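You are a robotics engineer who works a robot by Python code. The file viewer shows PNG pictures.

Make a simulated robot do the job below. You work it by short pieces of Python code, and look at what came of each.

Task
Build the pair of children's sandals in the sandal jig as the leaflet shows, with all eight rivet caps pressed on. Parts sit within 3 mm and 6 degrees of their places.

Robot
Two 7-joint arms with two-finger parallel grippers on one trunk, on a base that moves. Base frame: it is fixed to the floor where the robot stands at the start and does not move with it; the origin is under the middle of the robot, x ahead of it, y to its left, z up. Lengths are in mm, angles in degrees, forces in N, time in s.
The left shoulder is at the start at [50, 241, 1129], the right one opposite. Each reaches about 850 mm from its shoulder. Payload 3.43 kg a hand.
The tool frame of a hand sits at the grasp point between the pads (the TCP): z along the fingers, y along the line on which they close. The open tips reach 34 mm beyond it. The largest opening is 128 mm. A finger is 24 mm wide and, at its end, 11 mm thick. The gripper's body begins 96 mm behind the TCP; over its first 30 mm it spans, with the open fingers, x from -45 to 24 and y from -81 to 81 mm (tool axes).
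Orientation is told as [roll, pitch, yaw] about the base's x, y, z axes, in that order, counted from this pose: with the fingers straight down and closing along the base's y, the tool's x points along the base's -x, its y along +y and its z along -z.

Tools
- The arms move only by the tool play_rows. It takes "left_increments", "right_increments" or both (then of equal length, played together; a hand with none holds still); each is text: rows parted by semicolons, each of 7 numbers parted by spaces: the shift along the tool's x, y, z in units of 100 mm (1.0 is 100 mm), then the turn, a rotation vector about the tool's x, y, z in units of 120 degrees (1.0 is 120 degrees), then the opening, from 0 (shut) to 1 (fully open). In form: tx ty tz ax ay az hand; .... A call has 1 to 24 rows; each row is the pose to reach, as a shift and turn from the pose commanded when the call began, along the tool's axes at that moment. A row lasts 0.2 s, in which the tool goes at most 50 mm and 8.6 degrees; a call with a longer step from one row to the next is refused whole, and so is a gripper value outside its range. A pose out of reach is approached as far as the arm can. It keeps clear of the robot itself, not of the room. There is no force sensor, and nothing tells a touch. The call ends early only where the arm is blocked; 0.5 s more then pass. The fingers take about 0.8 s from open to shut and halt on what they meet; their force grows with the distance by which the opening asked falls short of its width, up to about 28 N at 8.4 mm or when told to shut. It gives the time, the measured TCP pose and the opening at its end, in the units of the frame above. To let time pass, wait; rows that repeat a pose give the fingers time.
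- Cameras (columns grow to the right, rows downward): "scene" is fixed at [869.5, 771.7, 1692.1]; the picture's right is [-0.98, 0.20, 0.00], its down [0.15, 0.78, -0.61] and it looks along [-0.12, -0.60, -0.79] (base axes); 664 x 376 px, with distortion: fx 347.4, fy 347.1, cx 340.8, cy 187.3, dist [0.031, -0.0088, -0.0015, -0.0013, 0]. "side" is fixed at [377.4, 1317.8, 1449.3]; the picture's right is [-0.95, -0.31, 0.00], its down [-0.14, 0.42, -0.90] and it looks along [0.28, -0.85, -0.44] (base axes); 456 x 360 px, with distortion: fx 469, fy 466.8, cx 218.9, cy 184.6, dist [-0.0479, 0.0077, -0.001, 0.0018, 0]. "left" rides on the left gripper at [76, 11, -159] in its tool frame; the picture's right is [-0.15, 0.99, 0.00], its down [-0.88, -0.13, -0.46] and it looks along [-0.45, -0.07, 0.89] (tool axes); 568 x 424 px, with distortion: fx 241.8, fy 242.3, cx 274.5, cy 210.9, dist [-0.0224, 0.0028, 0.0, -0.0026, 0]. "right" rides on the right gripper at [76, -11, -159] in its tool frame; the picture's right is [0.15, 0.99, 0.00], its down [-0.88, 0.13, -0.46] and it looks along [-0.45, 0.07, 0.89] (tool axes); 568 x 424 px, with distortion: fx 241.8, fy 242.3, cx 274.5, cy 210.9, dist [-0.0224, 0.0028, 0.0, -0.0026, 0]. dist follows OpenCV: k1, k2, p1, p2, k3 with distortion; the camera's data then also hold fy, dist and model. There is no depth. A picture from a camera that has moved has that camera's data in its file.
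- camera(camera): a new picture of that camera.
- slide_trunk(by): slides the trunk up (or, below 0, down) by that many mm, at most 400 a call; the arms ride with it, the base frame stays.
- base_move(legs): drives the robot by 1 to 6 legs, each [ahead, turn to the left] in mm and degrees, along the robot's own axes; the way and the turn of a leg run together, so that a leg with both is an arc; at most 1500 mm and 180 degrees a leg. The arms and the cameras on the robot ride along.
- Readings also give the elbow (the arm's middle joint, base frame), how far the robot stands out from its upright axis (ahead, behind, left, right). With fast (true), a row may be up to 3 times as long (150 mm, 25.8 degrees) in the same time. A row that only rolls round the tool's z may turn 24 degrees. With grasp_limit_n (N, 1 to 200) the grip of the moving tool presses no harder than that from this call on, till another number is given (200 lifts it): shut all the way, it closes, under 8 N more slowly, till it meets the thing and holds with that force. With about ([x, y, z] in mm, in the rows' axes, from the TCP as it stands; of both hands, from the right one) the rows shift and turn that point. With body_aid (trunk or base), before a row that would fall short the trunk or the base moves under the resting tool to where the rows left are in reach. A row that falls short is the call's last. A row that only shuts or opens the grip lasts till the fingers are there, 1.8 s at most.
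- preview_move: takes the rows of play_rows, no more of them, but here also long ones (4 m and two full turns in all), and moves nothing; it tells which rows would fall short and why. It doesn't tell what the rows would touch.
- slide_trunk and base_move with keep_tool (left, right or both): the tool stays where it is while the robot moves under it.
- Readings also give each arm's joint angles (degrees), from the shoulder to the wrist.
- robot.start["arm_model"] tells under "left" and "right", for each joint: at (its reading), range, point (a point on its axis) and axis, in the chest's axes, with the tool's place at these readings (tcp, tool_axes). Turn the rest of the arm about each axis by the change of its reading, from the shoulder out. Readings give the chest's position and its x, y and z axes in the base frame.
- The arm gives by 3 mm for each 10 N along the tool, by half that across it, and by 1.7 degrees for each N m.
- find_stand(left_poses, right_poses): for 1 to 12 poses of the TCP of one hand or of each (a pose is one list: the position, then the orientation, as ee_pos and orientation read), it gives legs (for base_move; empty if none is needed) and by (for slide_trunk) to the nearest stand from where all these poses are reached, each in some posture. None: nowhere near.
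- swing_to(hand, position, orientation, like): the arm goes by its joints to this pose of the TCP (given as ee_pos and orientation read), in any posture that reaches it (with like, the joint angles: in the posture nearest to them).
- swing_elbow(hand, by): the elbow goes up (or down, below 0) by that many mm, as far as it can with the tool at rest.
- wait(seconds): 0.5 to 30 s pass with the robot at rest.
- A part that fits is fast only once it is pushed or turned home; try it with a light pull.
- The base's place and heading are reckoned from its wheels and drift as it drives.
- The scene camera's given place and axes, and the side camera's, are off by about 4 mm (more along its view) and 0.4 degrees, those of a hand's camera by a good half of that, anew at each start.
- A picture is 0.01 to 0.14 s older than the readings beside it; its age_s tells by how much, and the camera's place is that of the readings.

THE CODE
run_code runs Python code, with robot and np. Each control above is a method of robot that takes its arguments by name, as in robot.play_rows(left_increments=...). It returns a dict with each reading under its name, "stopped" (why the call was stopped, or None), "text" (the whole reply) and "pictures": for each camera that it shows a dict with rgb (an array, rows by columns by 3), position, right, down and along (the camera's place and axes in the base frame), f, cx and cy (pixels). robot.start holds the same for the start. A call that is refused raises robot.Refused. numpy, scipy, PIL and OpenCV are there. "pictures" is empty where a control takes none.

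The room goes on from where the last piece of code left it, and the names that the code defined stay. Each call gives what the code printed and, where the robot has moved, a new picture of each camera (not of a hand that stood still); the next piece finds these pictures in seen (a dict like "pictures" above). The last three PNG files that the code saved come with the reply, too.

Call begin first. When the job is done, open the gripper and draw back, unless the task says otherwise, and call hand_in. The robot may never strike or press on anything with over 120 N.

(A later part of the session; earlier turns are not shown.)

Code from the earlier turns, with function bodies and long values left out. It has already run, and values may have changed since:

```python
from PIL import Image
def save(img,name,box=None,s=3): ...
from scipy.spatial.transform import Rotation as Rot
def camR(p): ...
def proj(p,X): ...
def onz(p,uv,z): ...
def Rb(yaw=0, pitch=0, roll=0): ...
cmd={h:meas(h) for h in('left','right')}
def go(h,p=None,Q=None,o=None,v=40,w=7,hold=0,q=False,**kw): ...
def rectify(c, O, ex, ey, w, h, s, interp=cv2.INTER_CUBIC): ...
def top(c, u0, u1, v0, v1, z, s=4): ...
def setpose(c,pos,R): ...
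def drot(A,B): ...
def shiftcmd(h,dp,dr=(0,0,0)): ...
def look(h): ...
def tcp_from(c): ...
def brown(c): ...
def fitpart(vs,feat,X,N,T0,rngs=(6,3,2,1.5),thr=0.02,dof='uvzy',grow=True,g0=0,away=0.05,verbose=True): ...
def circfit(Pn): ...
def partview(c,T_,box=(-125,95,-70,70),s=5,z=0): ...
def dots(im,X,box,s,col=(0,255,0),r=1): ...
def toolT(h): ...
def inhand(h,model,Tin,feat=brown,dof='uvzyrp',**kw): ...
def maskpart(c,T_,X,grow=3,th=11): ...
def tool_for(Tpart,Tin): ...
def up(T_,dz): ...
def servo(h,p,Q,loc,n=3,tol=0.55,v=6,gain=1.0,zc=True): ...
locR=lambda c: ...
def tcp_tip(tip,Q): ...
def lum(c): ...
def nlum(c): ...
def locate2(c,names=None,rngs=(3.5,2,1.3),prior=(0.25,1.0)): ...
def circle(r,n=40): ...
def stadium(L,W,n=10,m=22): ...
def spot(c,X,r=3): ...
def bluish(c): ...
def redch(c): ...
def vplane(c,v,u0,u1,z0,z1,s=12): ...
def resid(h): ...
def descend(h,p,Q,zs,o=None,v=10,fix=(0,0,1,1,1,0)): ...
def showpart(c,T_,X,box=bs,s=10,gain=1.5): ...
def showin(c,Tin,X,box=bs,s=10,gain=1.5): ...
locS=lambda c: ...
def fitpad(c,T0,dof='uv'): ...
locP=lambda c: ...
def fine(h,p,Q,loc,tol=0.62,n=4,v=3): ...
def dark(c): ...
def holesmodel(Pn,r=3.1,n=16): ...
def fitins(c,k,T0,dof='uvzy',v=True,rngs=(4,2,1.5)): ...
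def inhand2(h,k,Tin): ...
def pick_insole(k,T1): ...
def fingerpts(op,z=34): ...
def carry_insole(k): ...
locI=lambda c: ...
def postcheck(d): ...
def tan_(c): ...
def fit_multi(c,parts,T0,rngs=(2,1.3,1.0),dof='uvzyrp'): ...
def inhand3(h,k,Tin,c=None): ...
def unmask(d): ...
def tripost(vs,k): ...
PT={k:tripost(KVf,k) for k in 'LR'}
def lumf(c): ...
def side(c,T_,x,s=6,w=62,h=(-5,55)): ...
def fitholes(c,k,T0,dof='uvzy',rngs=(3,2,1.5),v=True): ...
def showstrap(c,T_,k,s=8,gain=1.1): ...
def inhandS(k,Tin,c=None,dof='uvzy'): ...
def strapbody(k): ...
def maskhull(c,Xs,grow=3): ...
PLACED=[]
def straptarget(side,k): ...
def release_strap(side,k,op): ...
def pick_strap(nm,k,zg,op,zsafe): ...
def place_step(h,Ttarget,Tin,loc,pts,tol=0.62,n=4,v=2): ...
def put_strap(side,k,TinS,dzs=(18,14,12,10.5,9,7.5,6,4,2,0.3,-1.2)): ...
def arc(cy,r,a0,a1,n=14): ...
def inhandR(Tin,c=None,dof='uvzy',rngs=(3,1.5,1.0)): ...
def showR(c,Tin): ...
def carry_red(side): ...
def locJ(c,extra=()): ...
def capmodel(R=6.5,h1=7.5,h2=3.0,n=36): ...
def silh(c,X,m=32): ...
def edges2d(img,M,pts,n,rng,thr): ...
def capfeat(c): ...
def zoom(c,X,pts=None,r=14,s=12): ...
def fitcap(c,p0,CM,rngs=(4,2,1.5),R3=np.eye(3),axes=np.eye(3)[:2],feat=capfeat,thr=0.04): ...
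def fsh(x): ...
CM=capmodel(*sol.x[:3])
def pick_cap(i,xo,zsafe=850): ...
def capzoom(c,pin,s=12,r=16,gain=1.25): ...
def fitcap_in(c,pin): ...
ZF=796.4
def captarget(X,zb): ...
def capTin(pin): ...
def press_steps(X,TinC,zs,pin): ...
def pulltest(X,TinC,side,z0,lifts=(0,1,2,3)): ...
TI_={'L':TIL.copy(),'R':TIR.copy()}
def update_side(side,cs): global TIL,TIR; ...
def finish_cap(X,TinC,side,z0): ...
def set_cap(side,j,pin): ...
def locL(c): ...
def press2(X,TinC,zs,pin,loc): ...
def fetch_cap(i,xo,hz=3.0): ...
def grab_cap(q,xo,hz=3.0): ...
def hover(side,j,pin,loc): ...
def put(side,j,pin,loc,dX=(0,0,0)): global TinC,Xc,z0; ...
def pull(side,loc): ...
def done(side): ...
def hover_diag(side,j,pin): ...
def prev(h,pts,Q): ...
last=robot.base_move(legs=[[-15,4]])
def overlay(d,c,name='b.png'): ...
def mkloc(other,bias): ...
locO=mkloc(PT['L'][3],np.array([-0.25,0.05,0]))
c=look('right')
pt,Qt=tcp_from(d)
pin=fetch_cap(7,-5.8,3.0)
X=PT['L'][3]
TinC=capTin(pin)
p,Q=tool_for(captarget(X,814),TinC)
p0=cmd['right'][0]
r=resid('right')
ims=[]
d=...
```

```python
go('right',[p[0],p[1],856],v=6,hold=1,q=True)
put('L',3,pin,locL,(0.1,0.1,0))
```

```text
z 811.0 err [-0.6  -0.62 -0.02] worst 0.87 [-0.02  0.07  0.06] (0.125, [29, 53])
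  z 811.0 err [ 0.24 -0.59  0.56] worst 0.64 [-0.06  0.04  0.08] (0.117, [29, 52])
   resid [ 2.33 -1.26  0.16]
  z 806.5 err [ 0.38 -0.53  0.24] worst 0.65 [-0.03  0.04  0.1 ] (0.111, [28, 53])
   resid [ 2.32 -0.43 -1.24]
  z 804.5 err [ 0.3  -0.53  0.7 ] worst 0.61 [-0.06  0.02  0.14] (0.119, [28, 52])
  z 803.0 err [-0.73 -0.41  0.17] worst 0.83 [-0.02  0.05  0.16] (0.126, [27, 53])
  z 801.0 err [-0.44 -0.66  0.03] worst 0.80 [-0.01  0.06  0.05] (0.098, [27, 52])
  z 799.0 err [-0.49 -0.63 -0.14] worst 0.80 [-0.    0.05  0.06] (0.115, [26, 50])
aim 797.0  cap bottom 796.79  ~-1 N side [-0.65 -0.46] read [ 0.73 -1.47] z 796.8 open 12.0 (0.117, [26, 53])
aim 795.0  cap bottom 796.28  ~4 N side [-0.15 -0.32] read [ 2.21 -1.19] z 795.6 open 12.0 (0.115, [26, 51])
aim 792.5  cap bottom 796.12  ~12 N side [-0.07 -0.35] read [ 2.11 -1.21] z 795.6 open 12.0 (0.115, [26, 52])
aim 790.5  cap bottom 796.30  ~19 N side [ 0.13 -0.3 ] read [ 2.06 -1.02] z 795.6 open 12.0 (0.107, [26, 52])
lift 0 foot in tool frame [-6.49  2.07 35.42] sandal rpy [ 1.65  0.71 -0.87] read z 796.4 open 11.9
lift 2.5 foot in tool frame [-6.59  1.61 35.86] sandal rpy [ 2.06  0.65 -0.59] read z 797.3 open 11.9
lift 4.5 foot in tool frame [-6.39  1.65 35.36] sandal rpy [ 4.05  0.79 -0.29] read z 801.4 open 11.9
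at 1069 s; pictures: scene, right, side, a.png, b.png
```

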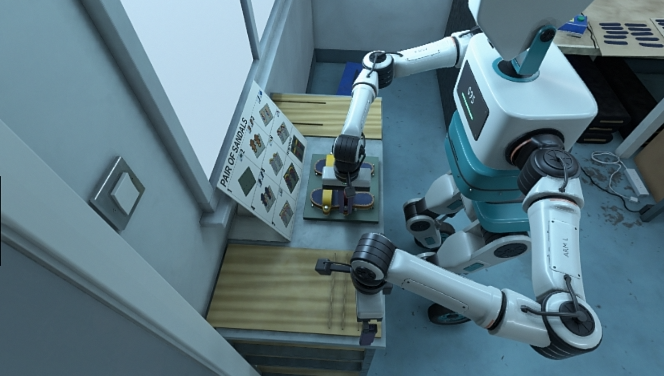

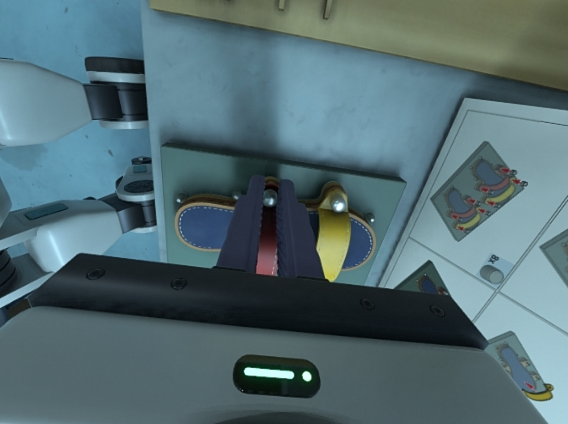

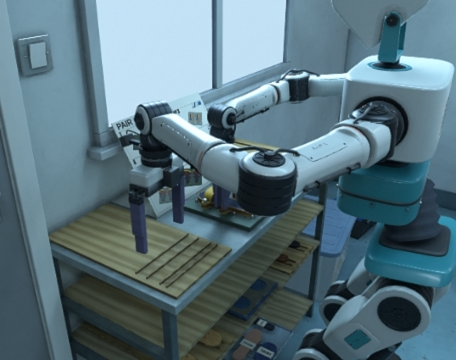

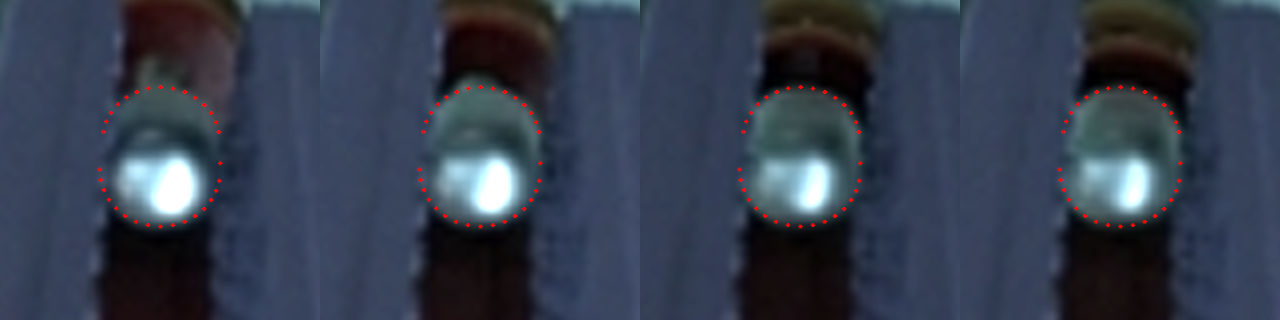

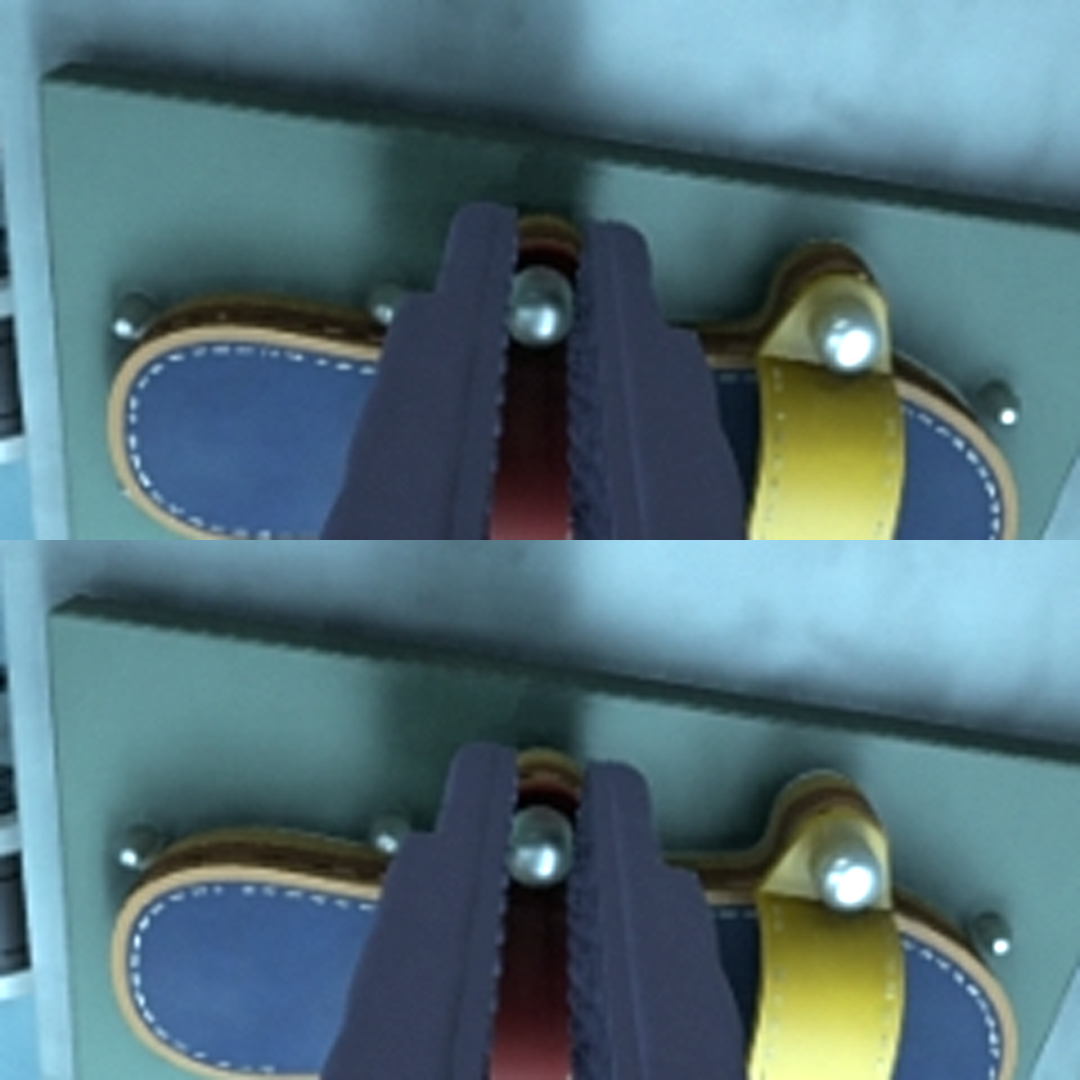

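```python
done('L')
c=look('right'); d=locJ(c); pt,Qt=tcp_from(d); shiftcmd('right',pt-cmd['right'][0],drot(Qt,Rb(-90)))
cL=look('right'); dL=unmask(locJ(cL))
go('right',[5,TI_['R'][1,3]-70,894],Rb(-90),hold=1,q=True); cR=look('right'); dR=unmask(update_side('R',[cR])[0])
for side,dd in (('L',dL),('R',dR)):
    Tv=fitins(maskhull(dict(dd,M=dd['M0']),PLACED),side,TI_[side],'uvzyrp',False,rngs=(2,1.5)); print(side,Tv[:3,3],Rot.from_matrix(Tv[:3,:3]).as_euler('xyz',degrees=True))
    for X in PT[side]:
        pc,e,_=fitcap(dd,[X[0],X[1],ZF],CM,rngs=(2,1.5)); print('   cap',pc[:2]-X[:2],e)
Image.fromarray(np.clip(np.hstack([top(dL,-100,110,8,145,795,4),top(dR,-100,110,-135,8,795,4)])*1.25,0,255).astype(np.uint8)).save('a.png')
Image.fromarray(np.vstack([np.hstack([np.clip(zoom(dd,[*X[:2],801],silh(dd,np.r_[X[:2],ZF]+CM)[0],15,10)*1.3,0,255).astype(np.uint8) for X in PT[s_]]) for s_,dd in (('L',dL),('R',dR))])).save('b.png')
```

```text
fit t [  6.25  76.17 793.61] rpy [ 0.    0.   -0.08] grow 0.00 med 0.10 p90 0.21 n [92]
L moved [-0.02 -0.01  0.  ] -0.02 from jig place [-0.37 -1.02] 0.53
L [ 35.47  27.21 803.2 ] [ 1.46 -1.11  0.  ]
L [-24.22  35.76 803.2 ] [ 1.5  -1.41  0.  ]
L [-23.4  119.56 803.2 ] [ 1.48 -0.9   0.  ]
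R [ 36.87 -10.07 803.2 ] [ 0.75 -1.52  0.  ]
R [  35.6  -105.71  803.2 ] [ 0.92 -2.67  0.  ]
R [-23.02 -17.2  803.2 ] [ 0.82 -1.52  0.  ]
fit t [  6.34 -58.1  793.51] rpy [ 0.    0.   -0.76] grow 0.00 med 0.08 p90 0.20 n [93]
R moved [0.05 0.03 0.  ] -0.00 from jig place [1.13 0.71] -0.18
L [  6.08  76.09 793.69] [ 1.18 -0.25 -0.1 ]
   cap [-0.1  -0.25] (0.06, 28, -0.13)
   cap [-0.53  0.42] (0.2, 29, -0.17)
   cap [-0.4   0.31] (0.18, 15, 1.08)
   cap [1.11 0.23] (0.01, 4, -0.18)
R [  6.17 -58.13 793.72] [ 0.53 -0.27 -0.77]
   cap [-0.17  0.18] (0.09, 32, -0.15)
   cap [-0.47 -0.49] (0.09, 31, -0.2)
   cap [1.47 0.04] (0.1, 7, -0.65)
   cap [-0.74 -0.05] (0.03, 12, 1.1)
at 1079 s; pictures: scene, right, side, c.png, a.png, b.png
```

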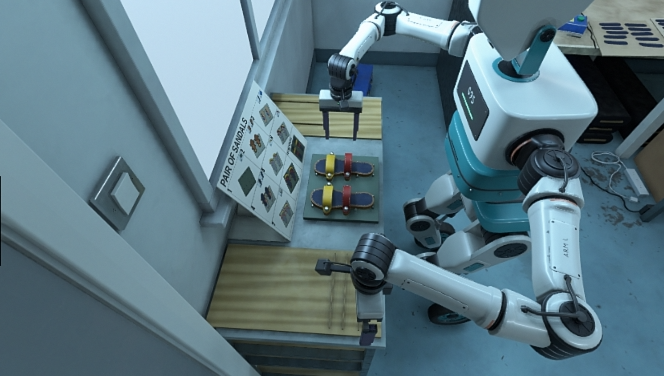

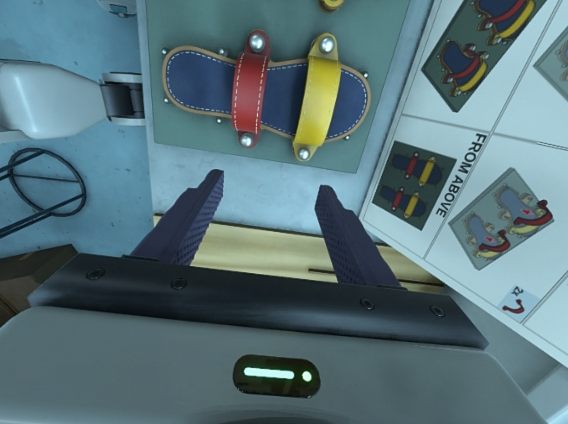

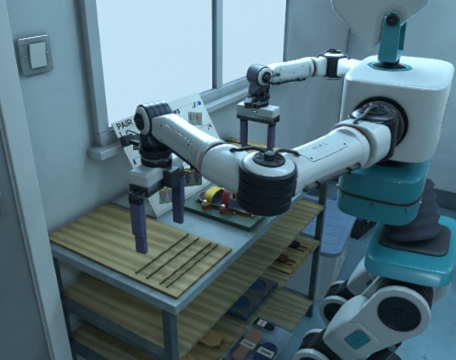

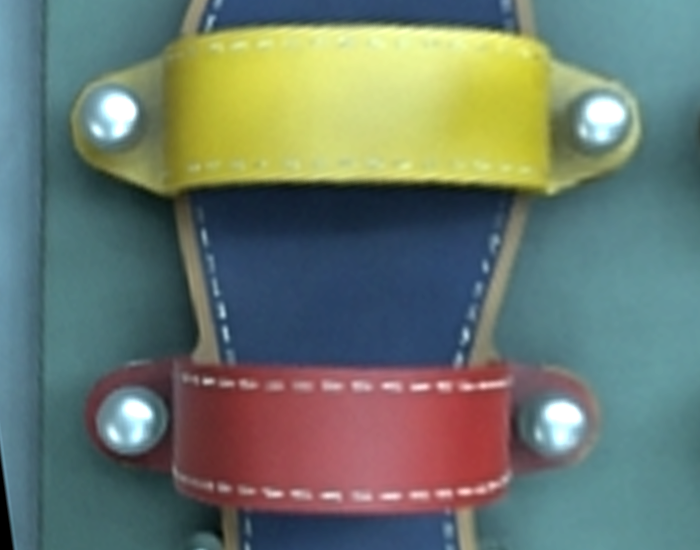

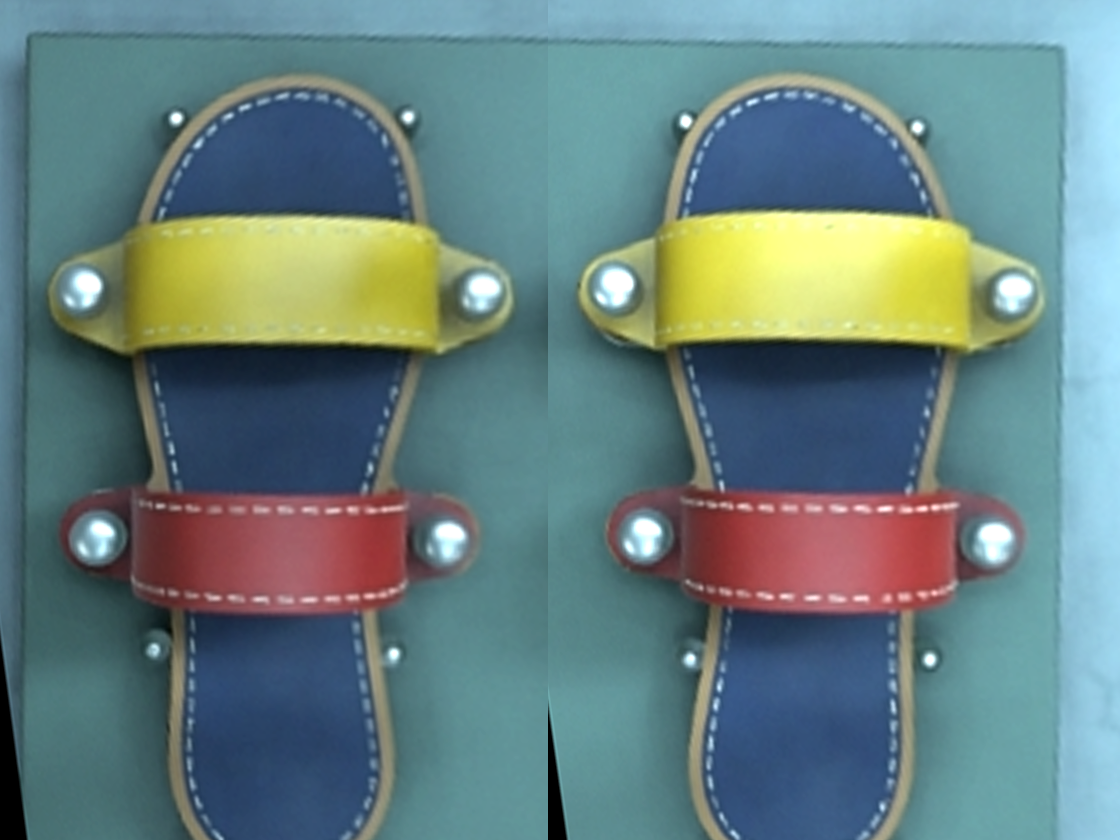

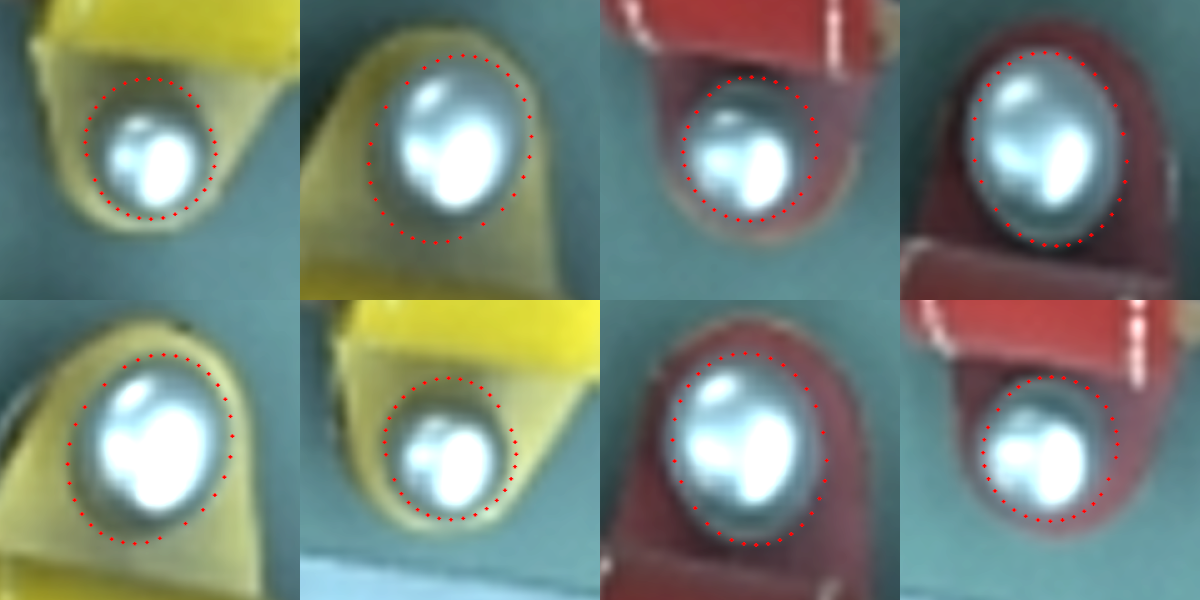

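```python
go('right',[-20,-330,900],Rb(-135),o=1,q=True); go('right',[-40,-290,870],Rb(180),hold=1)
go('left',[-40,310,870],Rb(180),hold=1)
cl=look('left'); cr=look('right')
def sidev(c,k):
    d=locate2(maskhull(c,PLACED),['jig','ins'+k],rngs=(6,4,2,1.3)); pt,Qt=tcp_from(d); print(k,pt-cmd[c['hand']][0],d['rms'])
    P=PT[k][[1,3]]; v=P[:,1].mean()
    if k=='L': im=rectify(d,[110,v,850],[-1,0,0],[0,0,-1],230,110,5)
    else: im=rectify(d,[-120,v,850],[1,0,0],[0,0,-1],230,110,5)
    return np.clip(im*1.3,0,255).astype(np.uint8)
Image.fromarray(np.vstack([sidev(cl,'L'),sidev(cr,'R')])).save('a.png')
```

```text
right pos [ -38.81 -289.11  869.5 ] err [ 1.19  0.89 -0.5 ] rpy [  0.4   0.1 179.7] angerr [-0.4 -0.1 -0.3] open 128.2 t 1082.4
left pos [-40.92 309.65 868.9 ] err [-0.92 -0.35 -1.1 ] rpy [  -0.1   -0.2 -179.8] angerr [0.1 0.2 0.2] open 128.0 t 1084.0
L [-0.73  0.56 -0.1 ] (0.123, [61])
R [0.91 1.03 0.03] (0.127, [56])
at 1084 s; pictures: scene, right, left, side, a.png
```

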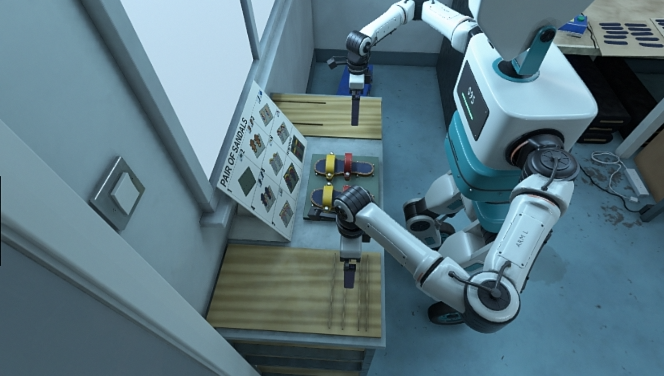

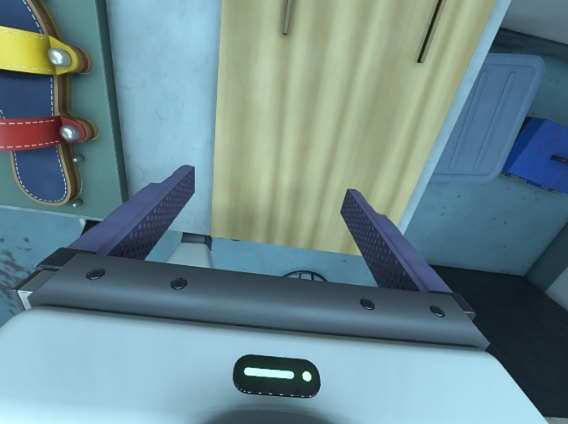

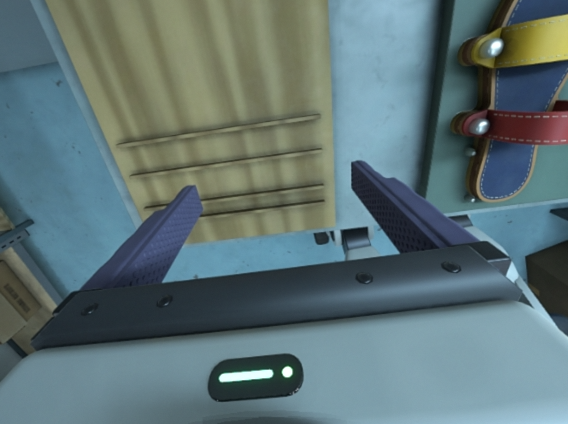

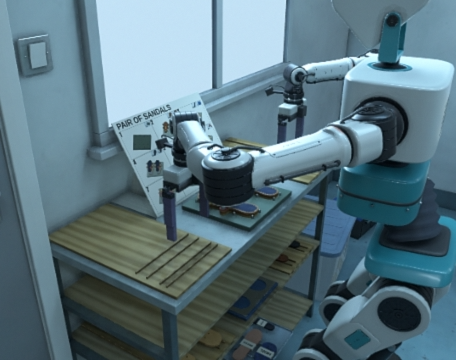

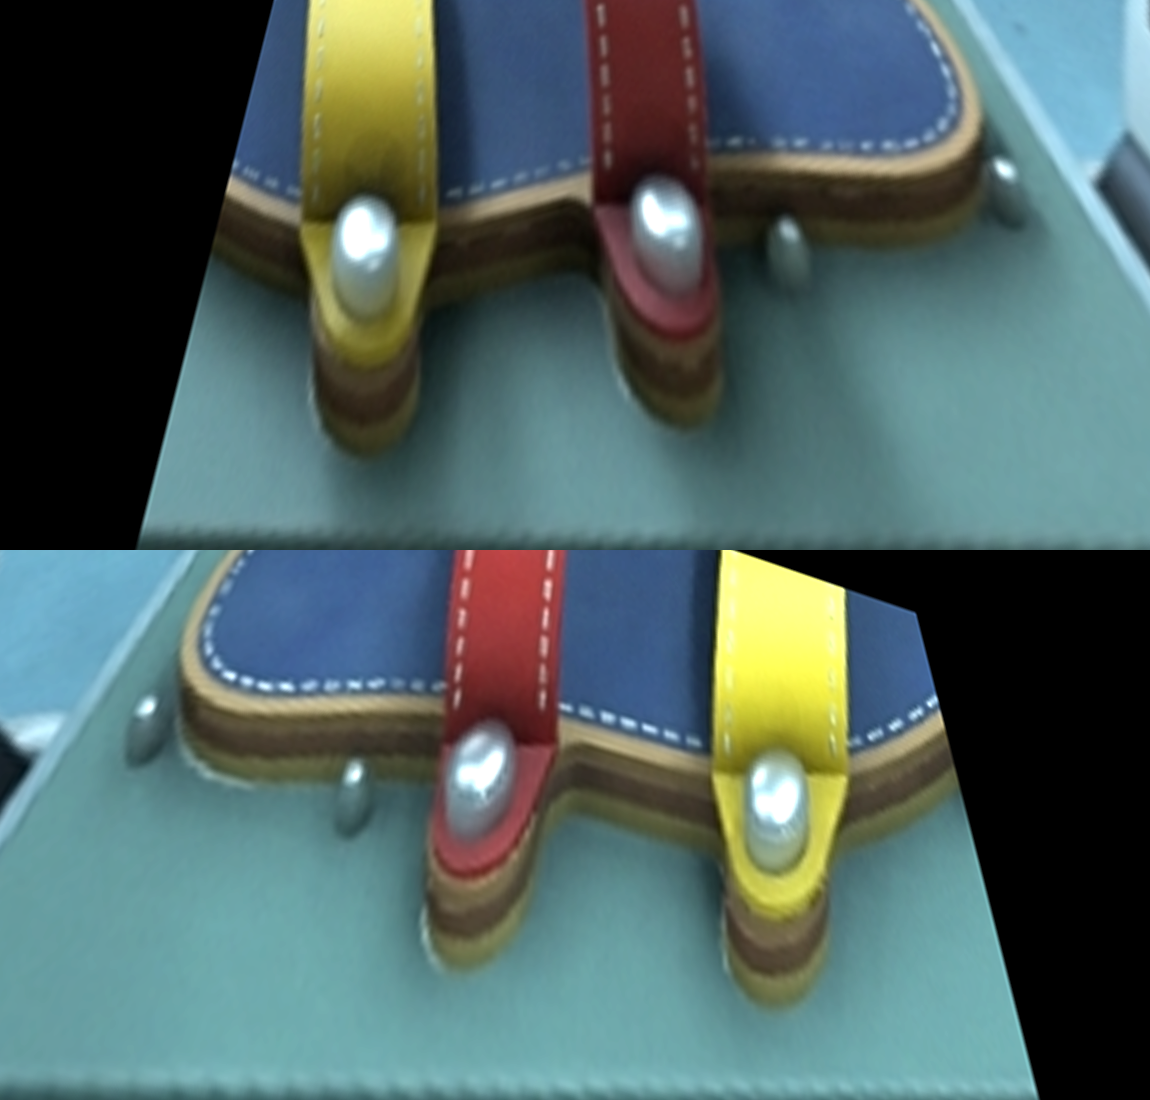

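```python
go('right',[-60,-340,980],o=1,hold=1); go('left',[-60,360,980],o=1,hold=1)
r=robot.wait(seconds=1.0)
s_=robot.camera(camera='scene')['pictures']['scene']['rgb']; save(s_,'a.png',box=(200,70,420,350),s=4)
```

```text
right pos [ -59.65 -338.52  981.3 ] err [0.35 1.48 1.3 ] rpy [  0.4   0.  179.8] angerr [-0.4  0.  -0.2] open 128.2 t 1085.3
left pos [-60.53 358.78 979.9 ] err [-0.53 -1.22 -0.1 ] rpy [   0.    -0.1 -179.9] angerr [-0.   0.1  0.1] open 128.0 t 1086.7
at 1088 s; pictures: scene, right, left, side, a.png
```

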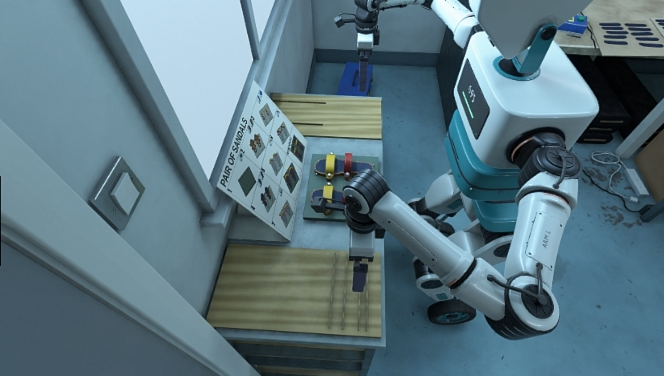

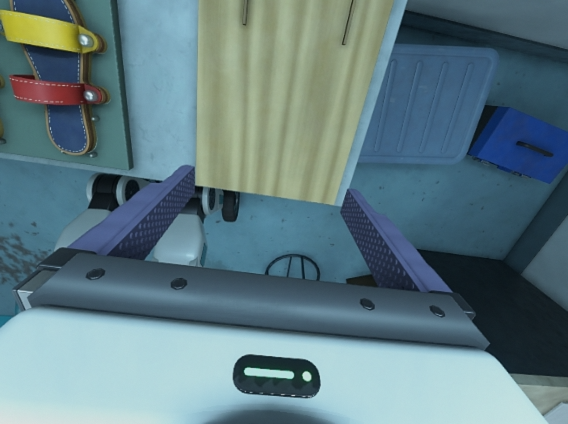

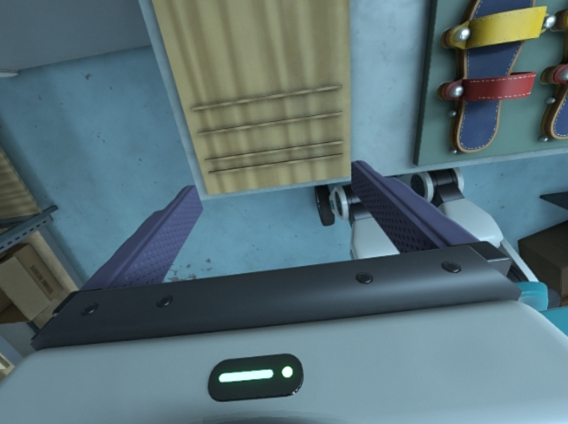

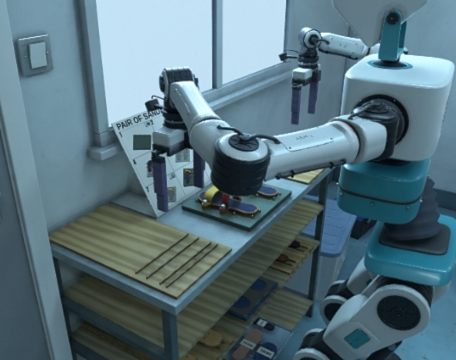

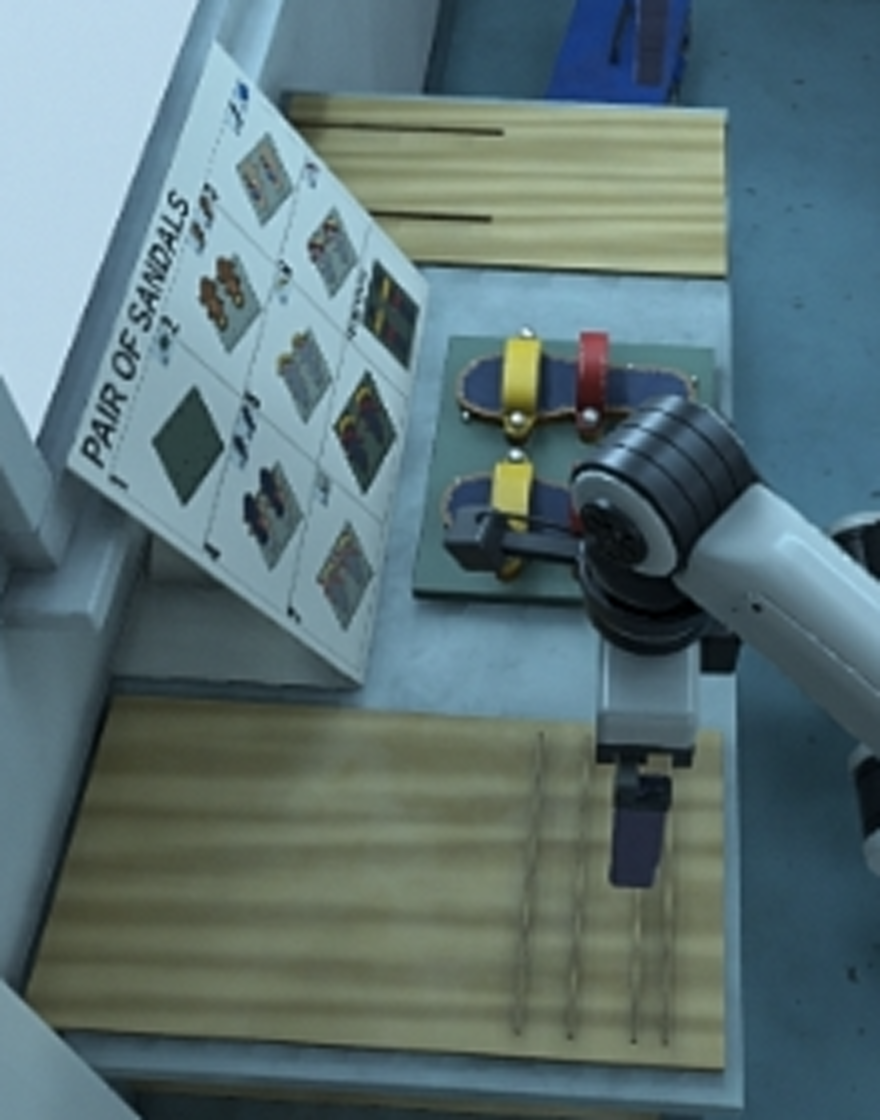

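Request:
hand_in()

```text
Handed in.
```

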